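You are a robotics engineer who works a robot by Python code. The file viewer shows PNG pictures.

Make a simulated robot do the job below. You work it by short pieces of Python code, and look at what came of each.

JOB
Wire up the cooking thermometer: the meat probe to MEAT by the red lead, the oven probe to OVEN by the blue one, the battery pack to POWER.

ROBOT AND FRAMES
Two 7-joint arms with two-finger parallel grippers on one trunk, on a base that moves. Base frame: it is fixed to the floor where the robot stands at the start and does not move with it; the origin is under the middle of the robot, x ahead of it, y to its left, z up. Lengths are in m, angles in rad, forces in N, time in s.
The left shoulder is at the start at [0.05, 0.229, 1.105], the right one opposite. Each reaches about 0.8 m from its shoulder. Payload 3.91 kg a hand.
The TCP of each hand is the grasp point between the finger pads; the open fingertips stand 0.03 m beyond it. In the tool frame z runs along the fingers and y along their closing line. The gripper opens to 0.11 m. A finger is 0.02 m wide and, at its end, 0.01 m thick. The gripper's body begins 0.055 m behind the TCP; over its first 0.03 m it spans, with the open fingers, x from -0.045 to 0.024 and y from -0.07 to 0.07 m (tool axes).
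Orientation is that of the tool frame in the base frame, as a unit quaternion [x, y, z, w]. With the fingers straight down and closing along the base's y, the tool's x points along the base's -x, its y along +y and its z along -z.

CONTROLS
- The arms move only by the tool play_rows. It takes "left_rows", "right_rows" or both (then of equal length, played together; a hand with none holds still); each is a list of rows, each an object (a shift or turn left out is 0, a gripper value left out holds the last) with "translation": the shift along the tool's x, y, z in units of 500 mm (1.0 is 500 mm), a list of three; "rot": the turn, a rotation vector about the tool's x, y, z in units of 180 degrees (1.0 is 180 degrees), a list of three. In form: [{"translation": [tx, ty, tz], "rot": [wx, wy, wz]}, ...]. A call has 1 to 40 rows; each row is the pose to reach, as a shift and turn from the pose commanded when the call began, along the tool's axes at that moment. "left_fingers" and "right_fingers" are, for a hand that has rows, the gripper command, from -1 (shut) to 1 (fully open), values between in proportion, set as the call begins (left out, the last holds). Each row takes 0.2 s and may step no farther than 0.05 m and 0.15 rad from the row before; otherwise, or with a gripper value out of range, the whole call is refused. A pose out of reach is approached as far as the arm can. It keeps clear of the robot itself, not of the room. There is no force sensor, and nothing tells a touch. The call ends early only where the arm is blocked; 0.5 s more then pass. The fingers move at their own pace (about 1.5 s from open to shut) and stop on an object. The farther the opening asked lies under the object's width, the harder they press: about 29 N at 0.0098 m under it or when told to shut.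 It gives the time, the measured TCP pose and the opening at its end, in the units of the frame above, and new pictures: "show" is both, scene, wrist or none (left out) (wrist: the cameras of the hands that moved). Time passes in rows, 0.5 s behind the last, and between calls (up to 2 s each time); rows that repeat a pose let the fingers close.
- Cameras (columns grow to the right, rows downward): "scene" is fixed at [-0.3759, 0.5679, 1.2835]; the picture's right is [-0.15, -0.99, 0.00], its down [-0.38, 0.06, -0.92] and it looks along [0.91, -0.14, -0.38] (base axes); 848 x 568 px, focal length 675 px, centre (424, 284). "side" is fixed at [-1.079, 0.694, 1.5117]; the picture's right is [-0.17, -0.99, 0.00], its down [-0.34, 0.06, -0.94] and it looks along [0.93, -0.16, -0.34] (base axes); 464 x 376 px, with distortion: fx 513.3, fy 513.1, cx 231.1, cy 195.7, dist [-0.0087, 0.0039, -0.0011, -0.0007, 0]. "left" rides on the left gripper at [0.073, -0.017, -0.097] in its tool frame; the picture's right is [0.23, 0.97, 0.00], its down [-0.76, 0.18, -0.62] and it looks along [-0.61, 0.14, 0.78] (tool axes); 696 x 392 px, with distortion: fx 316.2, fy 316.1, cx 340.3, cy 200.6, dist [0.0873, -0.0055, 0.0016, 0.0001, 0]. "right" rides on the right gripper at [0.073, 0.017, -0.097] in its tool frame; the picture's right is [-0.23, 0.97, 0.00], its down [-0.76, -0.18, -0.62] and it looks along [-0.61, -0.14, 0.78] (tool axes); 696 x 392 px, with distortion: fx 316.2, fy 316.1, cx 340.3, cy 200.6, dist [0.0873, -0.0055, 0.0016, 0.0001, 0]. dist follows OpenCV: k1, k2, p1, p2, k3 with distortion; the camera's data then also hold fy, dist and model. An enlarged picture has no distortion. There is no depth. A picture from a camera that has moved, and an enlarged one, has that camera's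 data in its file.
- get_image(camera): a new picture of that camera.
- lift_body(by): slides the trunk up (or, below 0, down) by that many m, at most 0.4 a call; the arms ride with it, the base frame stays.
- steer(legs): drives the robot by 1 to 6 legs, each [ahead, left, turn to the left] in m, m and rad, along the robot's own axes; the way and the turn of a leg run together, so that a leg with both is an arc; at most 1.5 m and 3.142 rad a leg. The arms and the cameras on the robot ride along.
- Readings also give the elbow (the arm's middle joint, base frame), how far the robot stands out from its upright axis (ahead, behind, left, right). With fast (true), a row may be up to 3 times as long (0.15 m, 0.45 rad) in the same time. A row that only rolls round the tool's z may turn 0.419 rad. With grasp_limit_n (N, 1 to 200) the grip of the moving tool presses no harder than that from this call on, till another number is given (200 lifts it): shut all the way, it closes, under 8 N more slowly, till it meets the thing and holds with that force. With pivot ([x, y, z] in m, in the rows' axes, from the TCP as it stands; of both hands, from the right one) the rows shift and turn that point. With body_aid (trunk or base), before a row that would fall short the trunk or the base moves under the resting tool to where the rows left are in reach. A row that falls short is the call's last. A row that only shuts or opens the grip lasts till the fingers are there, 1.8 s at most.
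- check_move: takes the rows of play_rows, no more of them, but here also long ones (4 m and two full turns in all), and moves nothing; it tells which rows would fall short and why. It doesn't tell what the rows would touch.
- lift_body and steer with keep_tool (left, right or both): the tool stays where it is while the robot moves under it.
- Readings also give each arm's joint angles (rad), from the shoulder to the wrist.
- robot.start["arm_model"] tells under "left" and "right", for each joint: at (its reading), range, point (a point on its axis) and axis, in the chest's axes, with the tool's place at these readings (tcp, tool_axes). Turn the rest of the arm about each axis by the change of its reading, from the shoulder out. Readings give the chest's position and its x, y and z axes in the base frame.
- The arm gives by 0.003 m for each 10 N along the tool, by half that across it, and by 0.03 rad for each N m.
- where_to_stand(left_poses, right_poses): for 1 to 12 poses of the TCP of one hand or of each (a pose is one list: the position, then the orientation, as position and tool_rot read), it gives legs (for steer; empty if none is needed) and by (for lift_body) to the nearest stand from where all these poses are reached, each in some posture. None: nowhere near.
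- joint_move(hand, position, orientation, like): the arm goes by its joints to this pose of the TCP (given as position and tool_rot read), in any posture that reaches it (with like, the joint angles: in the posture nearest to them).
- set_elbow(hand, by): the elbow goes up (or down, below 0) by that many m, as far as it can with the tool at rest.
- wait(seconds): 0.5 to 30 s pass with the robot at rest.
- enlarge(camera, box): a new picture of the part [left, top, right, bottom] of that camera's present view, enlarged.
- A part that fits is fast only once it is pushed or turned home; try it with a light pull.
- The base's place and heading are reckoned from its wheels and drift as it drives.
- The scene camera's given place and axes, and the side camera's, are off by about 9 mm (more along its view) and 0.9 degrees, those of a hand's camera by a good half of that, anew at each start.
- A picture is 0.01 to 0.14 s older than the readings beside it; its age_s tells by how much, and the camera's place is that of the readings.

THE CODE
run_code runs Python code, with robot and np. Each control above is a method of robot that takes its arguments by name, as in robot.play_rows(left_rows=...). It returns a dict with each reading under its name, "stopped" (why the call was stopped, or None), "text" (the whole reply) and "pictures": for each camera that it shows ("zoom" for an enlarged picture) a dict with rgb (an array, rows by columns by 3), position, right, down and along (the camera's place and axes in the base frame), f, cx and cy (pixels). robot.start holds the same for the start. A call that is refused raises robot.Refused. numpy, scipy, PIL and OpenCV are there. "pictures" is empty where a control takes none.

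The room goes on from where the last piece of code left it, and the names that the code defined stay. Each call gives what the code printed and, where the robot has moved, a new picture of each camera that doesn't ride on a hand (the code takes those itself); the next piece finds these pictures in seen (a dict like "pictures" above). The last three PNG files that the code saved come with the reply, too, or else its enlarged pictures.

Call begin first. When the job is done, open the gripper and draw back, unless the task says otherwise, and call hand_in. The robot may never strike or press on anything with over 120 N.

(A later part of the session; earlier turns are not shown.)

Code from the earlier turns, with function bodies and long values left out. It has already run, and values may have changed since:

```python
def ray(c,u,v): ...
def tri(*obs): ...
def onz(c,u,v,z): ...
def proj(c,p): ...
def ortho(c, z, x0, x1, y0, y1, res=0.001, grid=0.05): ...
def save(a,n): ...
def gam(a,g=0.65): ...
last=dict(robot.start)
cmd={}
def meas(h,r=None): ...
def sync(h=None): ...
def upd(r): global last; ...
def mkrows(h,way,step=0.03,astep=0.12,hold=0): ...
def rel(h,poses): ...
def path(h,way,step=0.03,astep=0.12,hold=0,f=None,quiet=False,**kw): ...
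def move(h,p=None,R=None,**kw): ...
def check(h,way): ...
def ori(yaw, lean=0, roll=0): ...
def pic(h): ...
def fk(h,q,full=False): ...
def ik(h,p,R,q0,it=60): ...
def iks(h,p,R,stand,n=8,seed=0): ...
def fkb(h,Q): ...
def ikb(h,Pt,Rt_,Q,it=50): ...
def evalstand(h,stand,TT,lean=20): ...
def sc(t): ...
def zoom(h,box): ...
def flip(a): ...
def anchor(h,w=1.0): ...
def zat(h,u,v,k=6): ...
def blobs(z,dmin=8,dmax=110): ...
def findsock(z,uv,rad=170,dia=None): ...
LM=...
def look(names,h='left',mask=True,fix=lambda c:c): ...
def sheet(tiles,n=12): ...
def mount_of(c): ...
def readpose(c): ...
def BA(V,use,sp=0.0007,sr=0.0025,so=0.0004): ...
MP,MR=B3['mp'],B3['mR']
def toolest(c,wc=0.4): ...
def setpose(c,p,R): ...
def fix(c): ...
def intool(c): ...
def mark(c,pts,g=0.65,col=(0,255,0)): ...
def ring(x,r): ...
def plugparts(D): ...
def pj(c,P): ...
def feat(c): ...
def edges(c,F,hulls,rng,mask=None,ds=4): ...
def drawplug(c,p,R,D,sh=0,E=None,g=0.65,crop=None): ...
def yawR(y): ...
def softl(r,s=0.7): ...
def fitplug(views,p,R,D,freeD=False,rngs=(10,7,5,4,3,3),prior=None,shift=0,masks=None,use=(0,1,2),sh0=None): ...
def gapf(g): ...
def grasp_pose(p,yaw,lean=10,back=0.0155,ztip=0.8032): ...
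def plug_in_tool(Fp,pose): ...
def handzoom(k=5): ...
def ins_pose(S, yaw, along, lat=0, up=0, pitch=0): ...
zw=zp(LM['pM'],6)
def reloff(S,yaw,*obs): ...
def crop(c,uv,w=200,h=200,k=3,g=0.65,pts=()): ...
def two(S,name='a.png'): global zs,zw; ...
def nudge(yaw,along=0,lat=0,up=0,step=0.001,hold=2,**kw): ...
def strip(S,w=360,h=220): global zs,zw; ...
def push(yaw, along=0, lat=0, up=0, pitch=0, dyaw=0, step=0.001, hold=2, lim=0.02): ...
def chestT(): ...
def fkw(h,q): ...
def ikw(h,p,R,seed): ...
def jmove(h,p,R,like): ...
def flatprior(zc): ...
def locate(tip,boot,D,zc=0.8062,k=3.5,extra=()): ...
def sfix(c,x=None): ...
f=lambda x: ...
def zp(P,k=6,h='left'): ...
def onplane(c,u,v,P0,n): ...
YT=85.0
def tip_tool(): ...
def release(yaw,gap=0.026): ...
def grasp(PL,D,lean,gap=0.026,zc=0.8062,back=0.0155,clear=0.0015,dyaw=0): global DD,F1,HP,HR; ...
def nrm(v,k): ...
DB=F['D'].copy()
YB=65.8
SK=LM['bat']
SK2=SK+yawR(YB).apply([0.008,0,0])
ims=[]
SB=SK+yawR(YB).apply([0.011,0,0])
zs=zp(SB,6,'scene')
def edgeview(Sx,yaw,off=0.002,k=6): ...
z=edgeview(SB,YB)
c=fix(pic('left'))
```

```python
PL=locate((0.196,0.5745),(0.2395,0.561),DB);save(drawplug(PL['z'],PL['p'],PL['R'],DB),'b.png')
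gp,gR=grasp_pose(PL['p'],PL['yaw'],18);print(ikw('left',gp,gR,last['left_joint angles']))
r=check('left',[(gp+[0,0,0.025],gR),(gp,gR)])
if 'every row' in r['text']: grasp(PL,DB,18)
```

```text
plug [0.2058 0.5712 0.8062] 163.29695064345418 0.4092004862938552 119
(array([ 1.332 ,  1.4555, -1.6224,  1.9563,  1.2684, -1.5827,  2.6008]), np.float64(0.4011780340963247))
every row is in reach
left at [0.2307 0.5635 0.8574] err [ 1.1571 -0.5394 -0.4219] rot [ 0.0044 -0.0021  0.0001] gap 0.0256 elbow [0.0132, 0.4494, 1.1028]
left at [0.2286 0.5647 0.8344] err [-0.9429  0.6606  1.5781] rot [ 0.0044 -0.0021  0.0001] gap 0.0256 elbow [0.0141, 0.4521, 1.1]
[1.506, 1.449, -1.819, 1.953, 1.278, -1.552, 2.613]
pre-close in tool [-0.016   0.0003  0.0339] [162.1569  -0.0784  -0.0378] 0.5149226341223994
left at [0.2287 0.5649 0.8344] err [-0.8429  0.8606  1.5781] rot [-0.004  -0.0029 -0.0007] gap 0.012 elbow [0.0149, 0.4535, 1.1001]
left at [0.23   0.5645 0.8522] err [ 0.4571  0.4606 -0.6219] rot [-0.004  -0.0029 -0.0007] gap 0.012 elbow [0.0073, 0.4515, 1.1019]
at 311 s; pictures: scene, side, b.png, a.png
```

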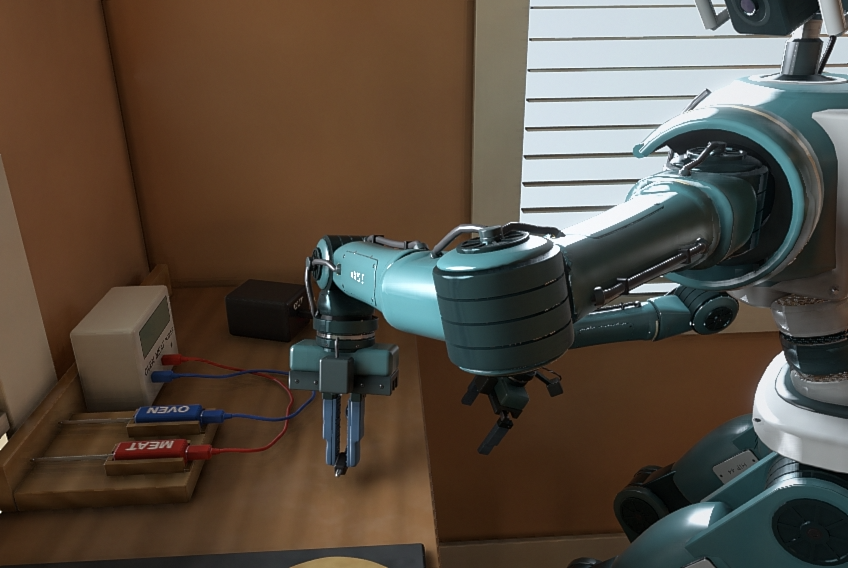

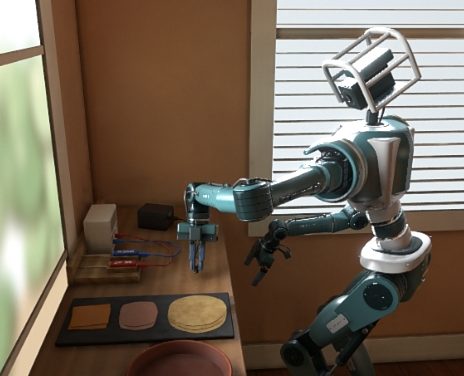

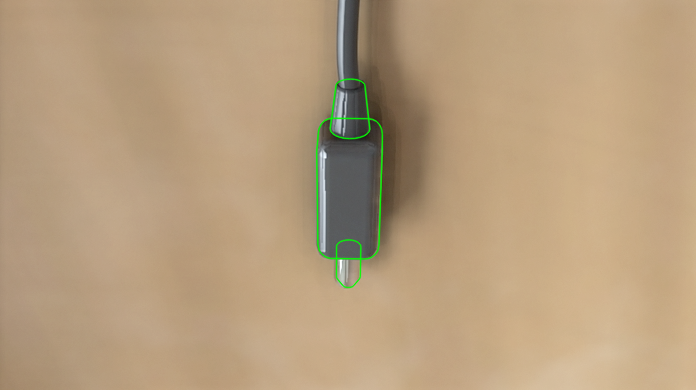

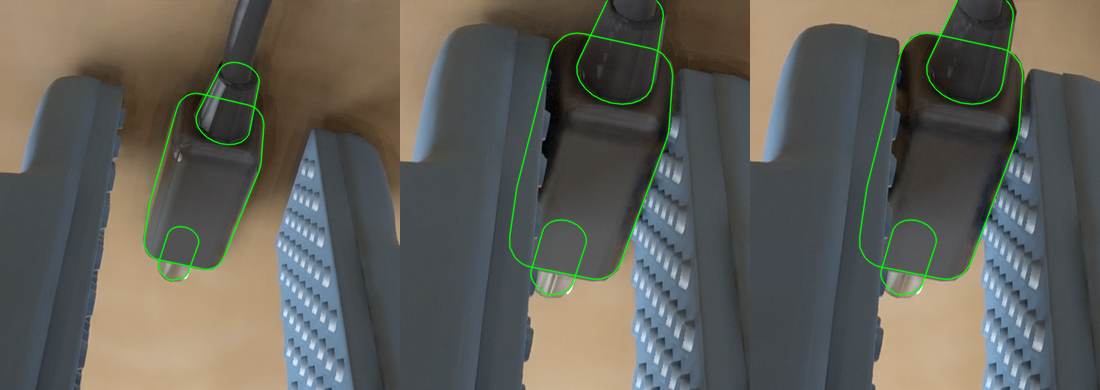

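```python
SK=LM['tP']
path('left',[((0.275,0.57,0.90),ori(157,18)),((0.39,0.635,0.94),ori(128,18)),((0.495,0.71,0.92),ori(97,18))],step=0.012,astep=0.07,hold=1)
save(gam(pic('scene')['rgb']),'b.png')
path('left',[ins_pose(SK,YT,-0.03,0,0.005)],step=0.01,astep=0.06)
move('left',*ins_pose(SK,YT,-0.009,-0.002,0),step=0.005,hold=3);print(last['left_joint angles'])
two(SK,'a.png');save(gam(pic('left')['rgb']),'c.png')
```

```text
left at [0.4951 0.7114 0.9206] err [0.1 1.4 0.6] rot [0.0002 0.0015 0.0041] gap 0.012 elbow [0.2412, 0.5026, 1.1228]
left at [0.518  0.7391 0.8681] err [-0.2267 -0.241   0.0568] rot [0.0017 0.0046 0.0035] gap 0.012 elbow [0.2834, 0.4921, 1.088]
left at [0.5231 0.7596 0.8654] err [ 1.0506 -0.4868  2.3568] rot [ 0.0016  0.0027 -0.0025] gap 0.012 elbow [0.32, 0.4772, 1.0796]
[1.489, 0.419, -1.67, 0.438, 1.44, -1.215, 0.763]
pred wrist [[346.5, 193.7], [336.0, 142.2]] scene [[425.5, 285.9], [464.7, 276.3]]
found [353.0898 196.6337  69.9225  56.0206  43.5   ] [429.325  285.0734  28.0195   9.094   52.    ]
at 321 s; pictures: scene, side, b.png, a.png, c.png
```

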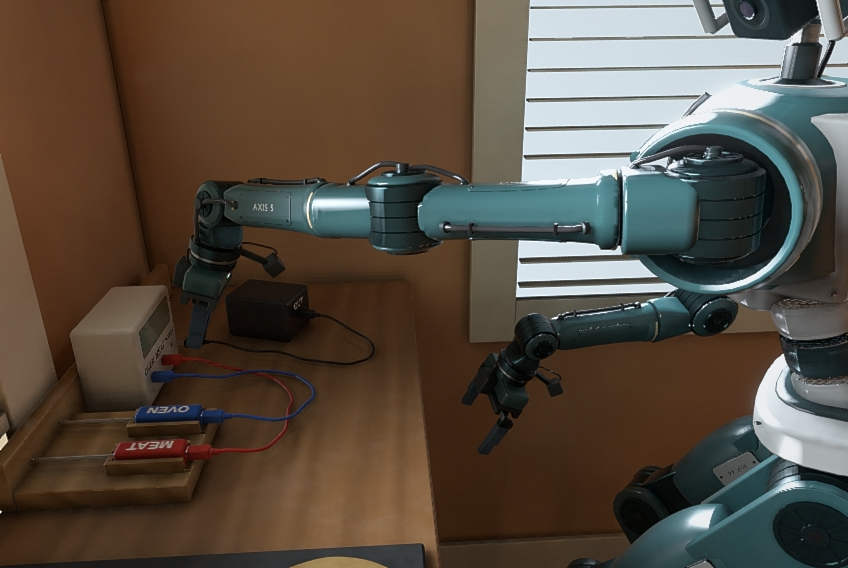

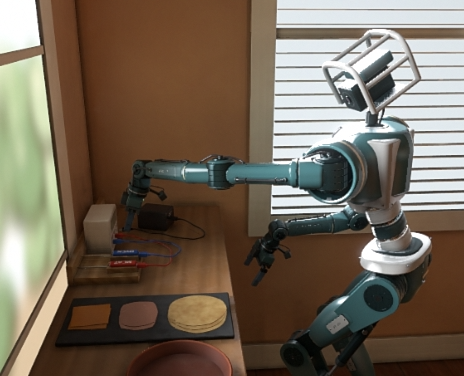

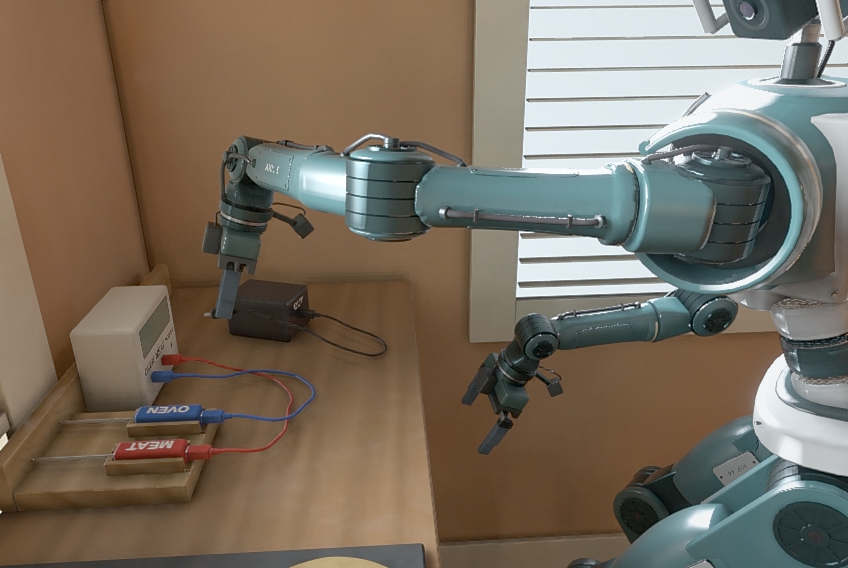

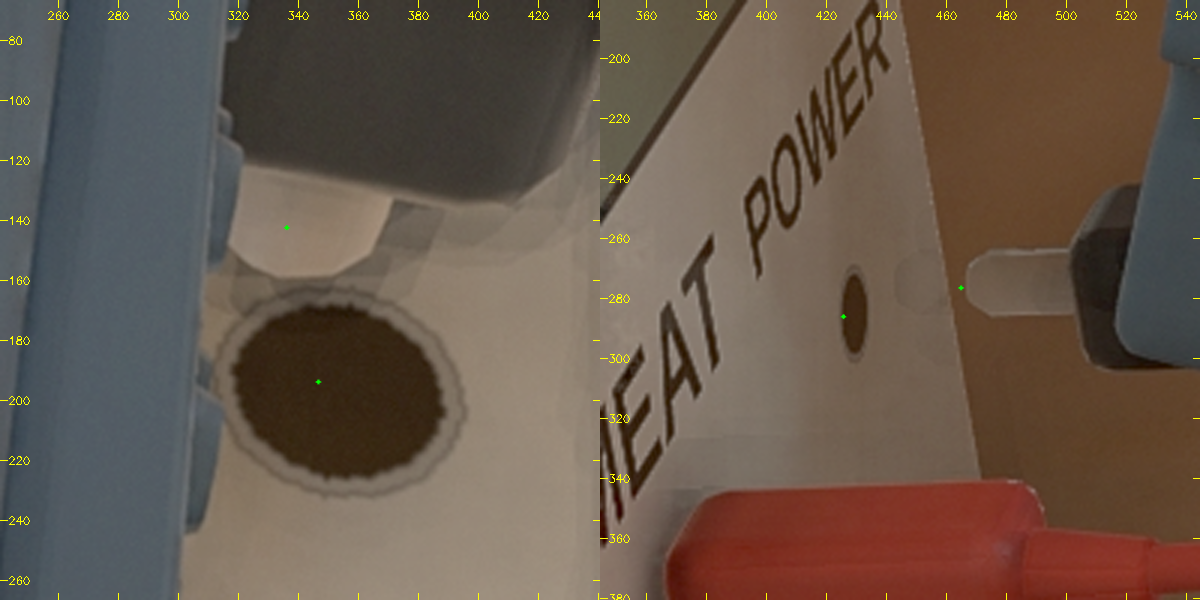

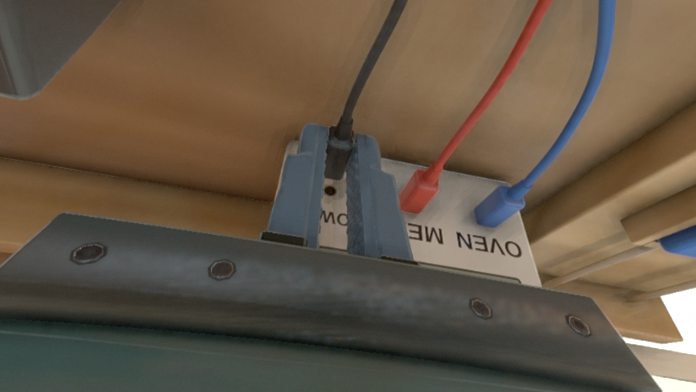

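```python
move('left',*ins_pose(SK,YT,-0.035,0,0.003),step=0.008)
r=upd(robot.steer(legs=[[0.046,0.022,0]],keep_tool='left'));print(r['text'])
p,R=meas('left');print((p-cmd['left'][0])*1000,(R*cmd['left'][1].inv()).as_rotvec())
sync('right')
```

```text
left at [0.5163 0.7339 0.8673] err [-1.4909 -0.46    1.2568] rot [ 0.0003  0.0042 -0.0023] gap 0.012 elbow [0.278, 0.4966, 1.092]
time: 323.7
left_position: [0.5185, 0.7325, 0.866]
left_tool_rot: [-0.665, 0.73, 0.107, 0.114]
left_finger_gap: 0.012
left_joint angles: [1.581, 0.724, -1.78, 1.164, 1.36, -1.265, 1.196]
left_elbow: [0.243, 0.5535, 1.1006]
right_position: [0.6215, 0.3625, 0.6082]
right_tool_rot: [0.718, -0.654, -0.08, -0.225]
right_finger_gap: 0.1099
right_joint angles: [0.241, 0.051, -0.845, 1.417, -0.009, -1.11, -0.002]
right_elbow: [0.5943, -0.0181, 0.8003]
trunk travel left (down, up): [-0.322, 0.181]
robot x, y, heading: [0.3346, 0.0458, 0.787]
stands out: [0.657, 0.295, 0.484, 0.297]
chest position: [0.3339, 0.0491, 1.103]
chest axes: [[0.7054, 0.7088, -0.0002], [-0.7088, 0.7054, 0.0], [0.0001, 0.0001, 1.0]]
[ 0.7091 -1.86   -0.0432] [ 0.0003  0.0046 -0.0051]
at 324 s; pictures: scene, side
```

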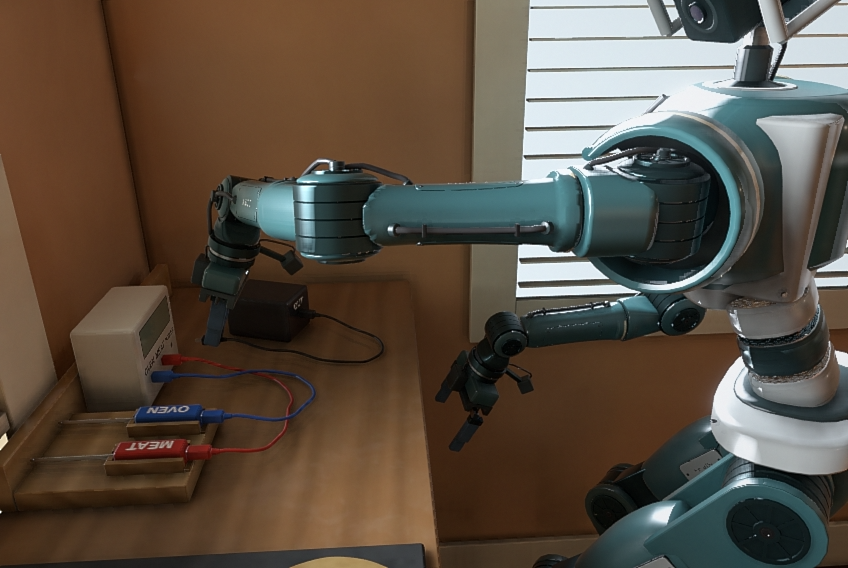

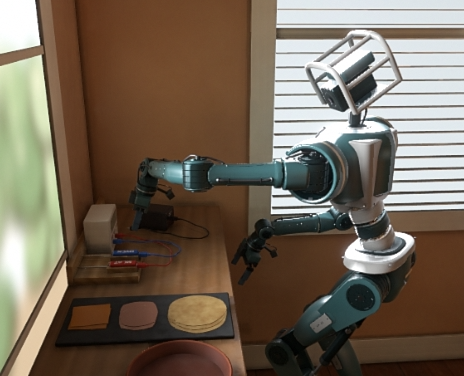

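```python
move('left',*ins_pose(SK,YT,-0.011,-0.002,0),step=0.005,hold=3);print(last['left_joint angles'])
two(SK,'a.png')
```

```text
left at [0.522  0.758  0.8641] err [ 0.1249 -0.0944  1.0568] rot [ 0.0003  0.0046 -0.0051] gap 0.012 elbow [0.2607, 0.5483, 1.095]
[1.555, 0.67, -1.761, 1.011, 1.382, -1.244, 1.096]
pred wrist [[347.2, 194.7], [342.1, 128.6]] scene [[425.5, 285.9], [473.0, 278.1]]
found [363.1514 195.2049  68.2348  54.2844  43.5   ] [429.4101 285.1124  28.5369   9.1521  52.    ]
at 325 s; pictures: scene, side, a.png
```

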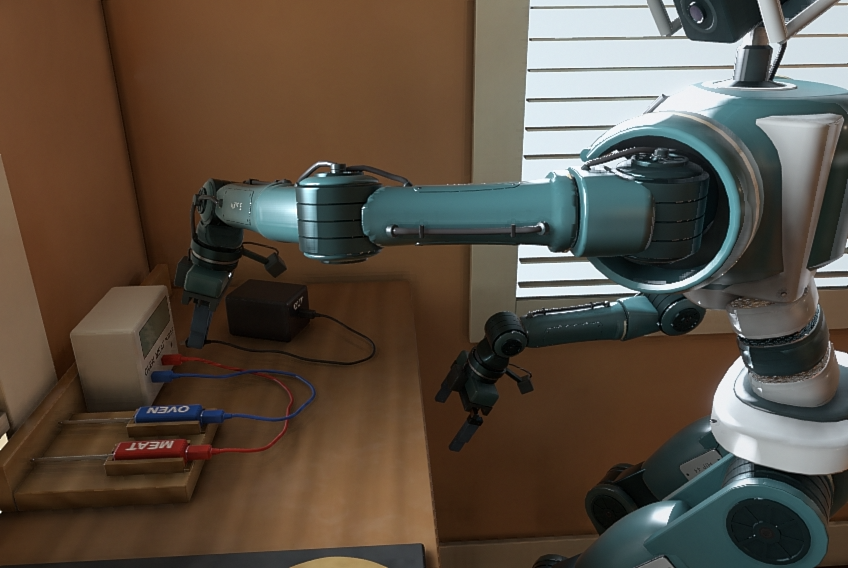

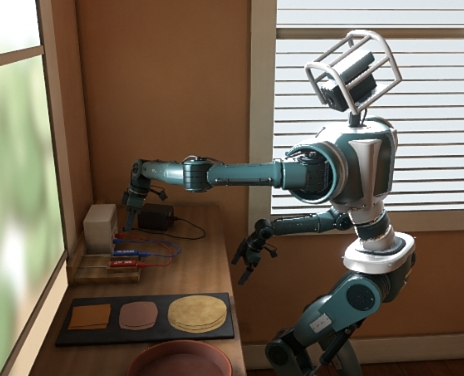

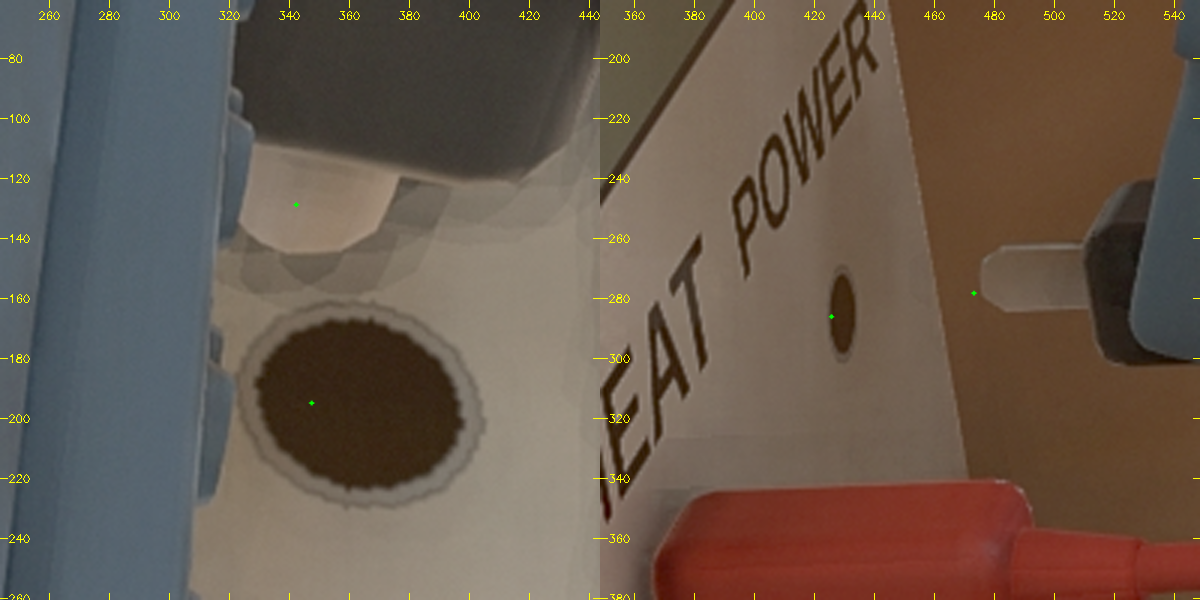

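```python
d,e=reloff(SK,YT,(zw,(363.2,195.2),(345,131)),(zs,(429.4,285.1),(476.5,273.6)));print(d,e)
push(YT,-d[0]-3,-d[1],-d[2],step=0.002,hold=3)
two(SK,'a.png')
```

```text
[-10.5208  -3.5553   0.7913] [-0.0291  0.0733  0.0515  0.0646]
lag along,lat,up [-0.9 -2.1  0.8] rot [ 0.0046  0.0001 -0.0051] gap 0.012
pred wrist [[346.3, 193.2], [360.0, 166.2]] scene [[425.5, 285.9], [441.4, 287.7]]
found None [429.3887 284.6319  28.1513   8.8488  38.5   ]
at 327 s; pictures: scene, side, a.png
```

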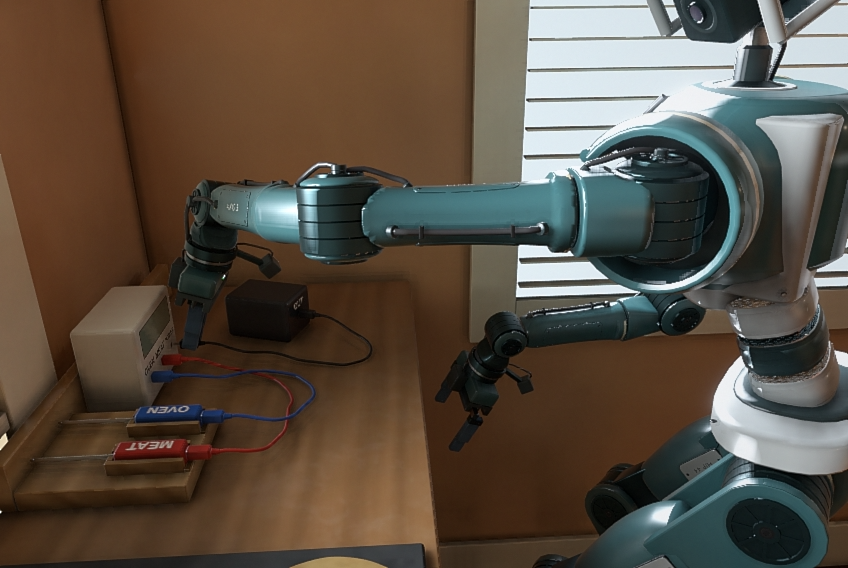

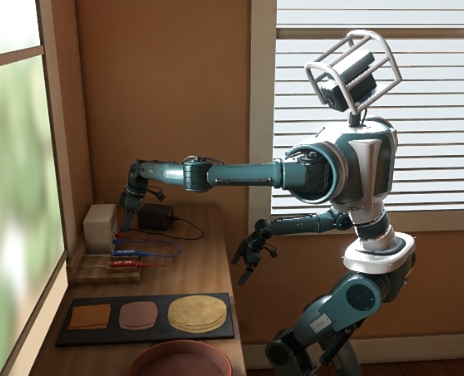

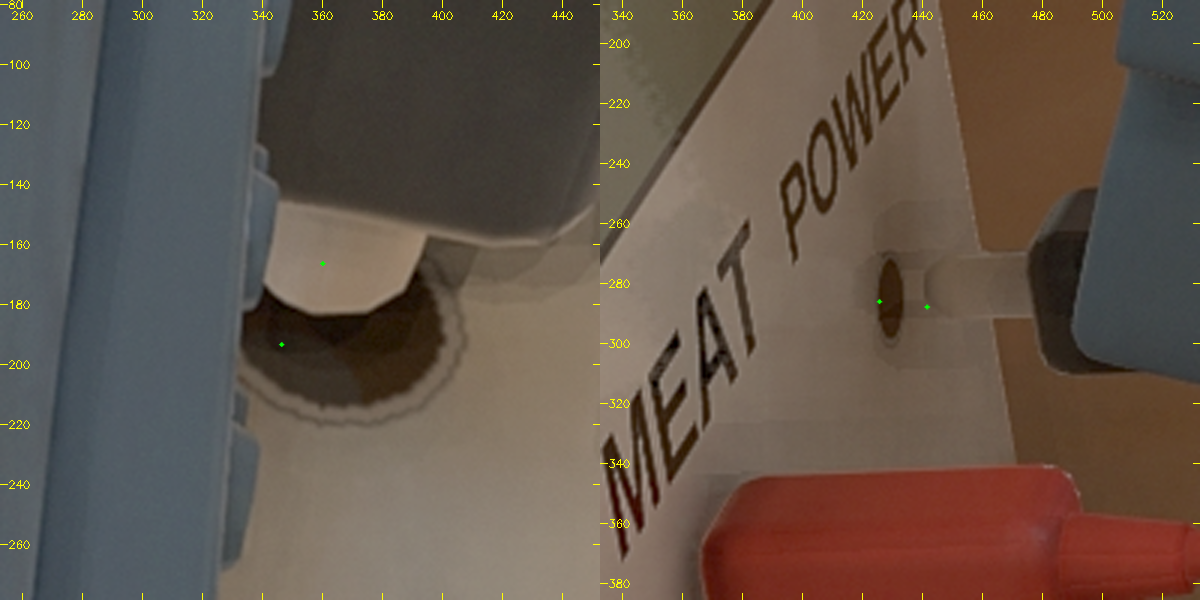

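```python
d,e=reloff(SK,YT,(zw,(365.5,186),(363,168.5)),(zs,(429.4,285),(441.5,281)));print(d,e)
push(YT,1,-d[1],-d[2],hold=3);two(SK,'b.png')
ims=[]
for s,pt in ((4,0),(3,0),(3,0.006)):
    push(YT,s,pitch=pt);ims.append(strip(SK,h=180))
save(np.vstack(ims),'a.png')
```

```text
[-2.8682 -0.7463  0.4336] [-0.0638  0.1615  0.108   0.137 ]
lag along,lat,up [-0.7 -0.4  1.9] rot [ 0.0046  0.0001 -0.0051] gap 0.012
pred wrist [[346.6, 193.8], [371.8, 178.2]] scene [[425.5, 285.9], [434.4, 290.1]]
found None [429.3494 284.8072  27.6471   8.8357  36.    ]
lag along,lat,up [-0.2 -1.9  1. ] rot [ 0.0057  0.0018 -0.0035] gap 0.012
lag along,lat,up [-1.9 -2.   1.8] rot [ 0.0069  0.006  -0.0033] gap 0.012
lag along,lat,up [-4.  -0.8  0.4] rot [ 0.0078  0.0135 -0.0002] gap 0.012
at 332 s; pictures: scene, side, b.png, a.png
```

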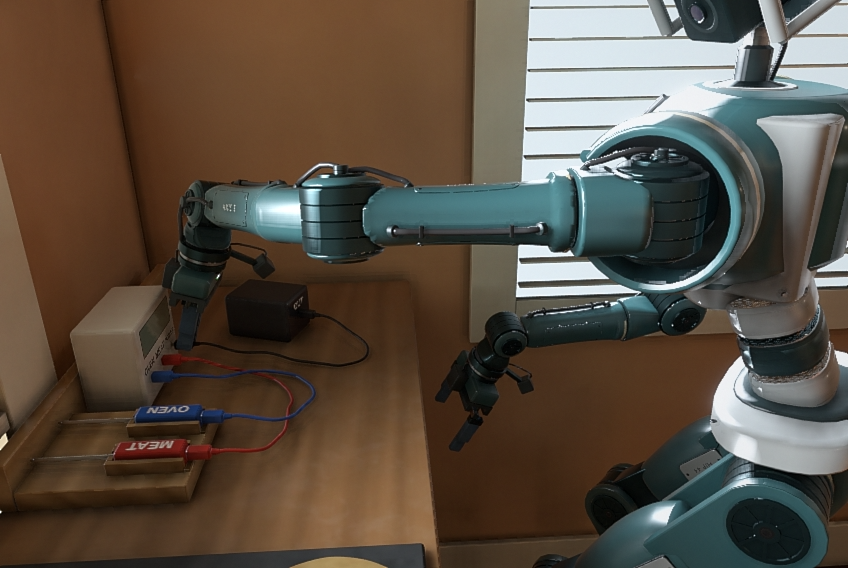

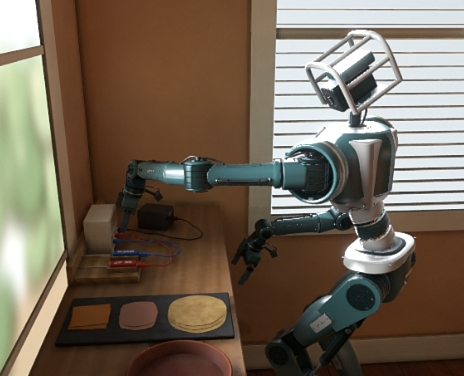

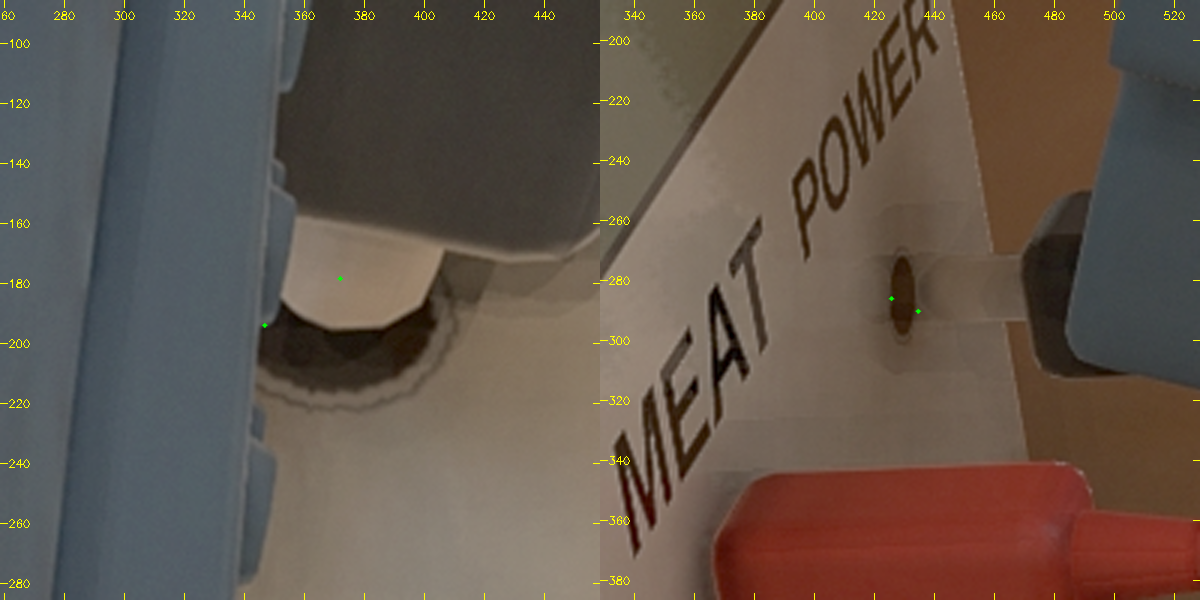

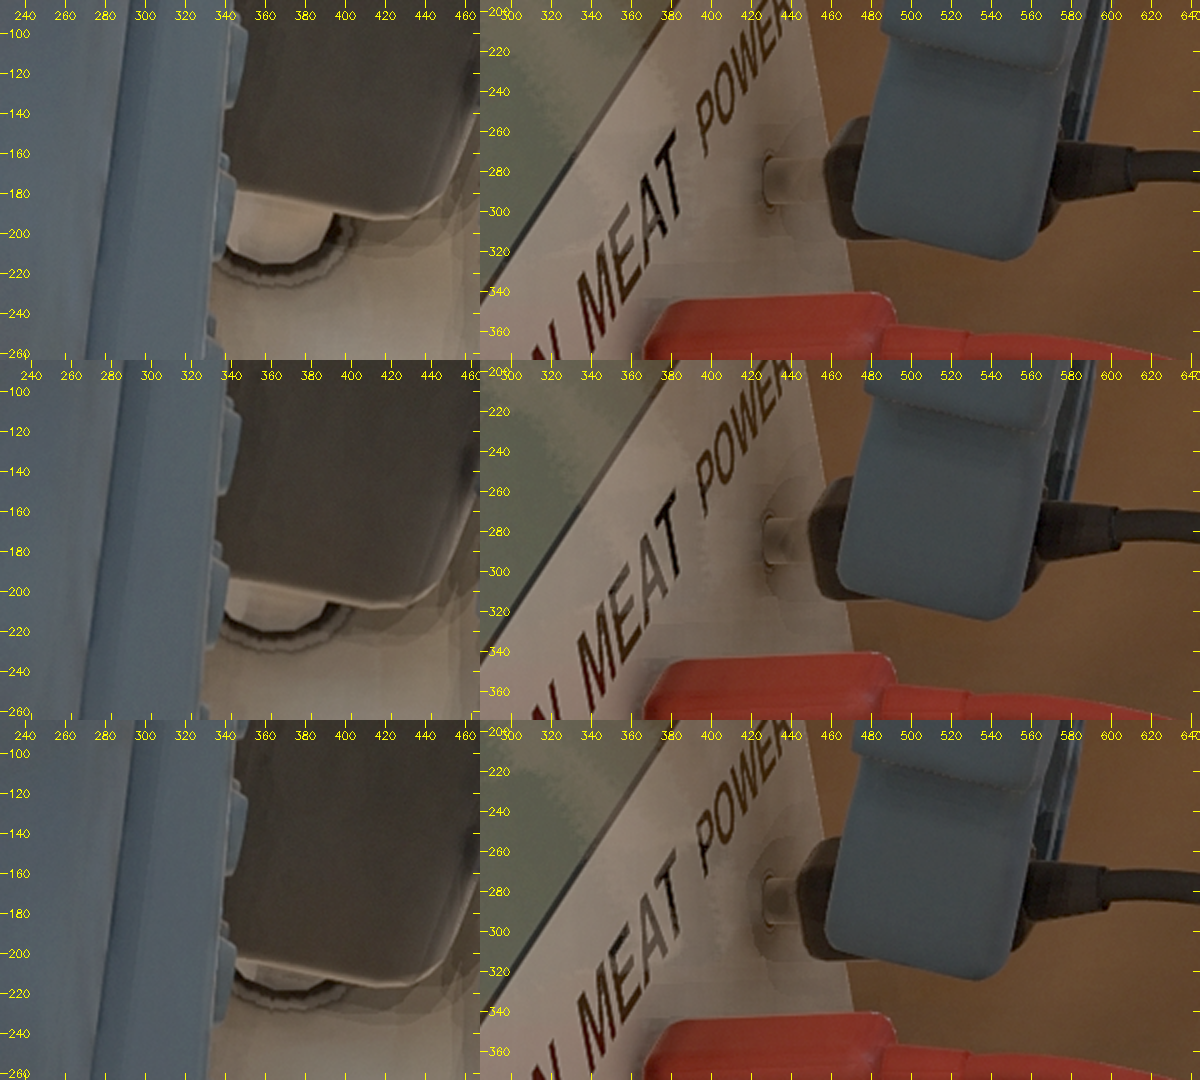

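```python
ims=[]
for s,pt in ((2.5,0.007),(2.5,0.004),(2.0,0.003)):
    push(YT,s,pitch=pt);ims.append(strip(SK,h=180))
save(np.vstack(ims),'a.png')
```

```text
lag along,lat,up [-3.2 -2.   1.6] rot [0.0066 0.0104 0.001 ] gap 0.012
lag along,lat,up [-4.3 -1.   1.7] rot [0.0083 0.0075 0.0013] gap 0.012
lag along,lat,up [-6.  -1.1  2. ] rot [0.0105 0.0192 0.0031] gap 0.012
at 335 s; pictures: scene, side, a.png
```

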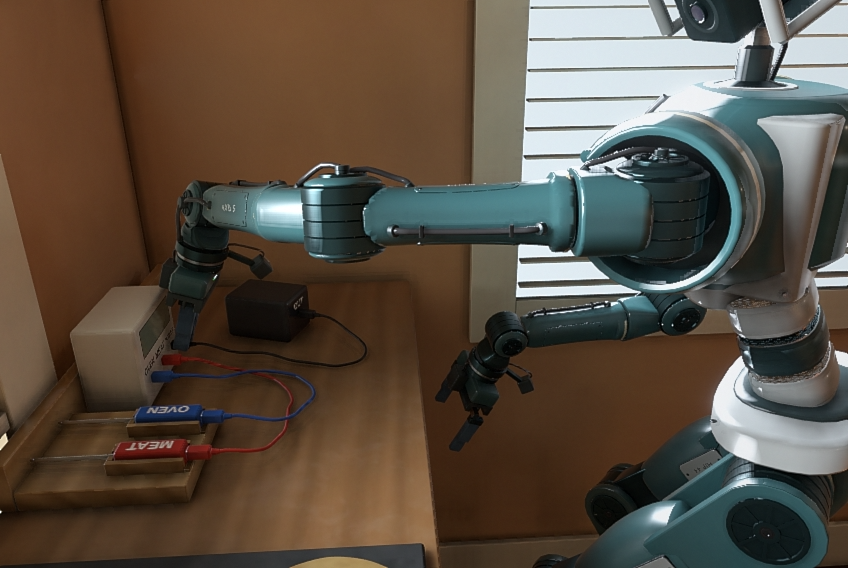

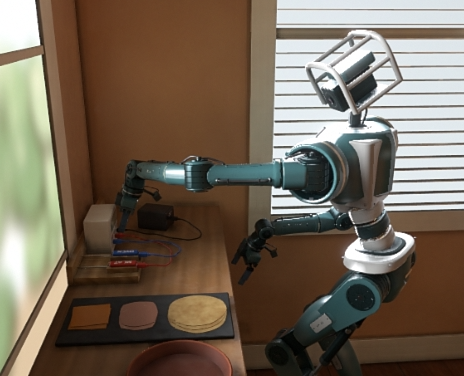

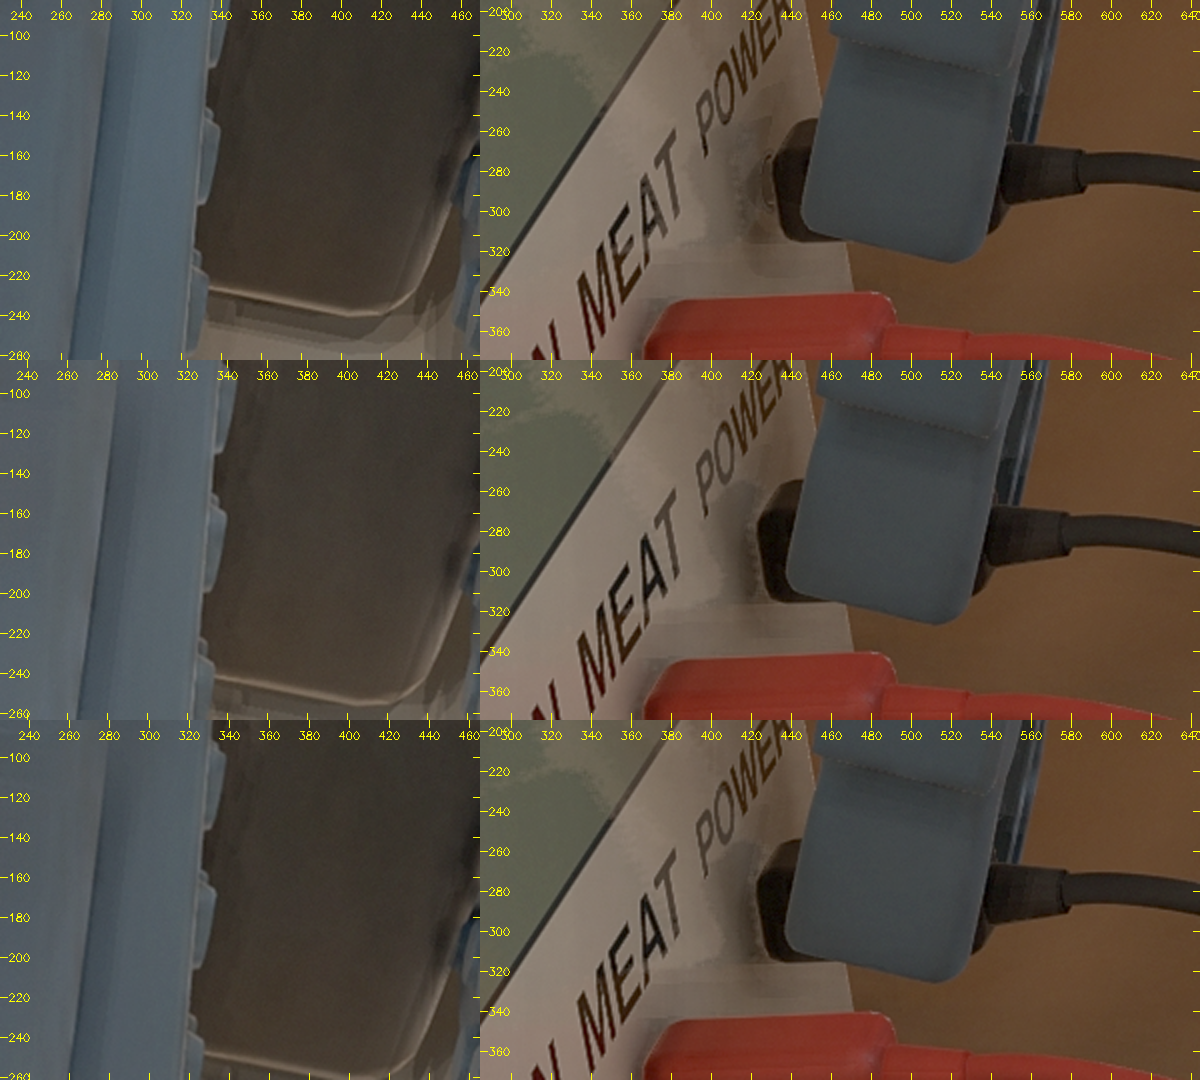

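```python
ims=[]
push(YT,-5.2,pitch=-0.017);ims.append(strip(SK,h=160))
push(YT,-2.2);ims.append(strip(SK,h=160))
push(YT,2.3);ims.append(strip(SK,h=160))
save(np.vstack(ims),'a.png')
```

```text
lag along,lat,up [-1.2 -0.8  1.6] rot [ 0.0042  0.0031 -0.0023] gap 0.012
lag along,lat,up [ 0.7 -0.7  1.5] rot [ 0.0042 -0.0027 -0.001 ] gap 0.012
lag along,lat,up [-1.6 -0.7  1.5] rot [ 0.0057 -0.001  -0.0021] gap 0.012
at 339 s; pictures: scene, side, a.png
```

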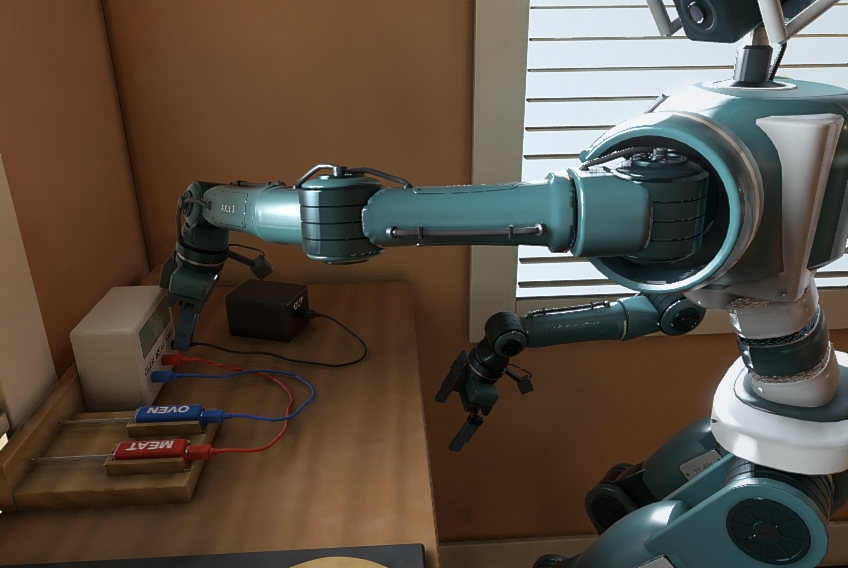

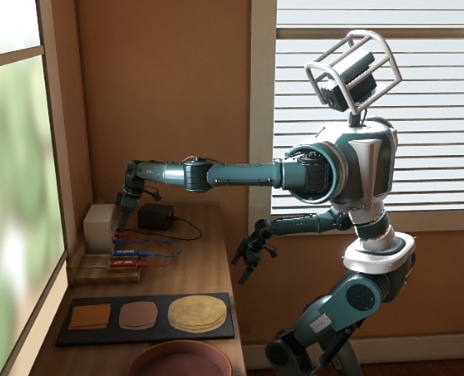

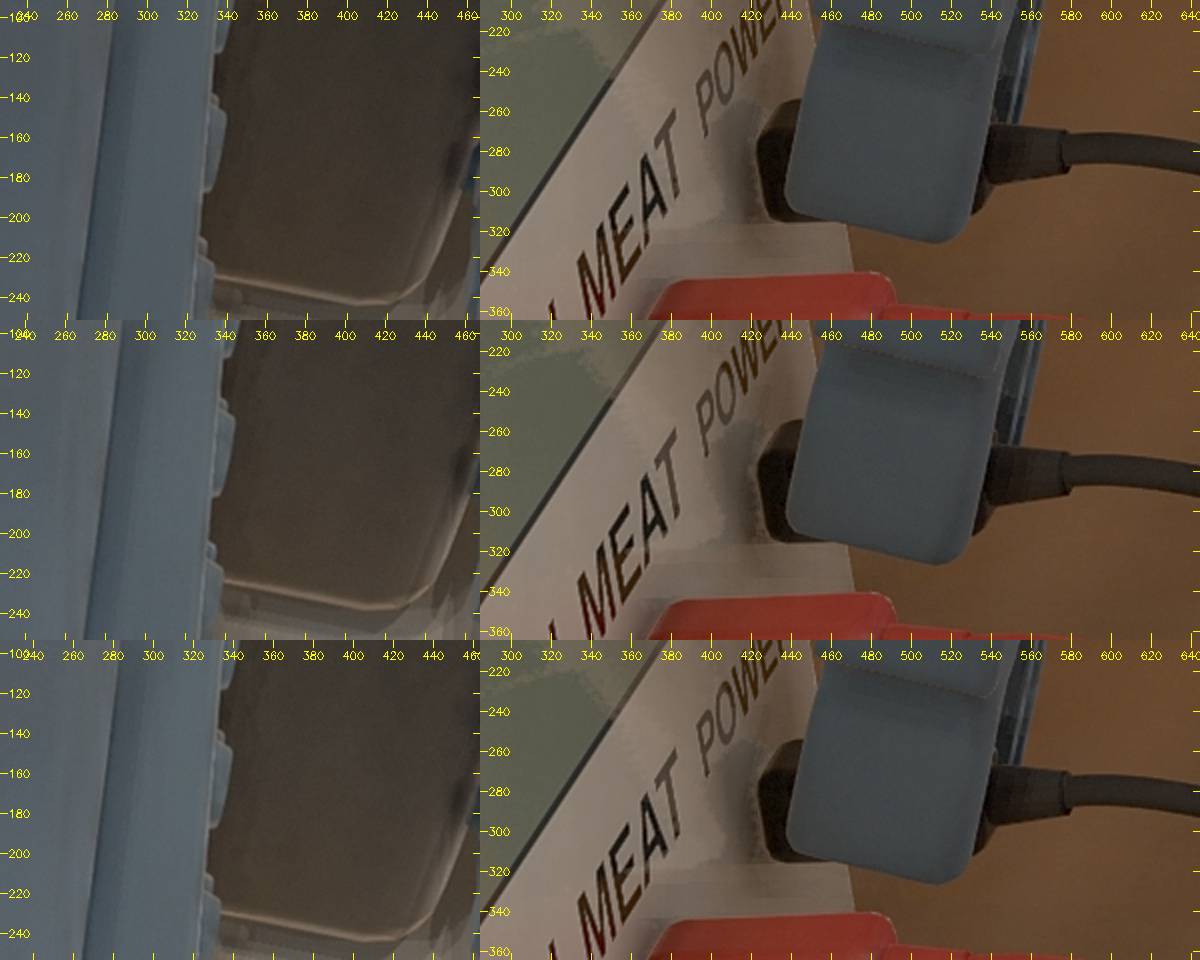

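```python
push(YT,-0.6)
release(YT,0.024)
move('left',(0.48,0.72,1.0),ori(85,10),f=1,hold=4)
c=fix(pic('left'));save(gam(c['rgb']),'a.png')
def campose(cam,R): return np.array(cam)-R.apply(MP),R
best=None
for roll in (-30,-20,20,30):
    p,R=campose((0.36,0.812,1.10),ori(-5,-5,roll));q,m=ikw('left',p,R,last['left_joint angles']);print(roll,p,m,q)
```

```text
lag along,lat,up [-1.  -0.7  1.5] rot [ 0.0057 -0.001  -0.0021] gap 0.012
left at [0.5199 0.7583 0.9094] err [2.3846 0.682  0.1525] rot [ 0.0043  0.0055 -0.0021] gap 0.0239 elbow [0.2496, 0.5578, 1.1101]
left at [0.4809 0.7211 1.0021] err [0.9 1.1 2.1] rot [ 0.0012  0.0022 -0.0034] gap 0.1095 elbow [0.2112, 0.5542, 1.153]
-30 [0.4206 0.7681 0.9989] -1.0 [ 1.7599  0.6183 -1.8452  0.4349  1.9667 -1.9849 -1.0052]
-20 [0.4216 0.7852 0.9937] -1.0 [ 1.7582  0.6141 -1.8008  0.4349  1.8515 -1.939  -1.0279]
20 [0.4285 0.8543 1.0034] 0.5431409377071839 [ 1.7441  0.6602 -1.6664  0.5781  1.3681 -1.4517 -0.9754]
30 [0.4306 0.8692 1.0131] 0.6626884582914232 [ 1.7383  0.743  -1.6412  0.7604  1.2198 -1.3444 -0.8598]
at 344 s; pictures: scene, side, a.png
```

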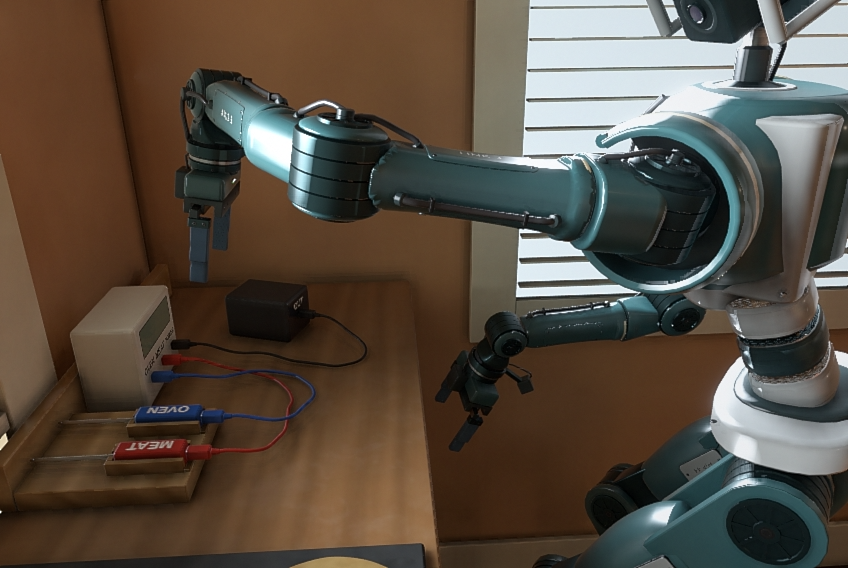

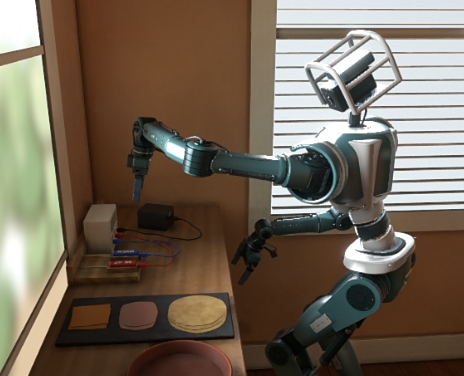

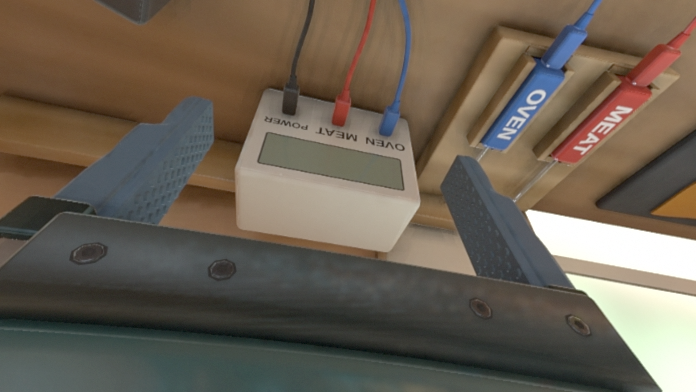

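```python
move('left',(0.425,0.77,0.995),ori(-5,-3),hold=3)
z=zp(LM['tM']+[0,-0.008,0],3.6);i1=gam(z['rgb'],0.6)
move('left',(0.27,0.735,0.97),ori(-5,-8),hold=3)
z=zp((LM['pM']+LM['pO'])/2,2.4);i2=gam(z['rgb'],0.6)
save(np.vstack([i1[:,:690],i2[:,:690]]),'a.png')
path('left',[((0.30,0.62,1.05),ori(30,0)),((0.33,0.52,1.12),ori(60,0))],hold=2)
upd(robot.wait(seconds=3))
save(gam(zoom('scene',[20,260,400,515])['rgb']),'b.png')
save(np.hstack([gam(zp(LM['tM']+[0,-0.01,0.005],6,'scene')['rgb'])[:,150:700],gam(zp(SB,6,'scene')['rgb'],0.5)[:,150:700]]),'c.png')
```

```text
left at [0.4251 0.7699 0.9959] err [ 0.1 -0.1  0.9] rot [ 0.0039  0.0055 -0.0029] gap 0.1095 elbow [0.2304, 0.5521, 1.1477]
left at [0.2711 0.733  0.9735] err [ 1.1 -2.   3.5] rot [ 0.0057  0.0025 -0.0054] gap 0.1095 elbow [0.0764, 0.5275, 1.125]
left at [0.3305 0.5199 1.1203] err [ 0.5 -0.1  0.3] rot [0.0005 0.0072 0.    ] gap 0.1095 elbow [0.0615, 0.5125, 1.1732]
at 355 s; pictures: scene, side, a.png, b.png, c.png
```

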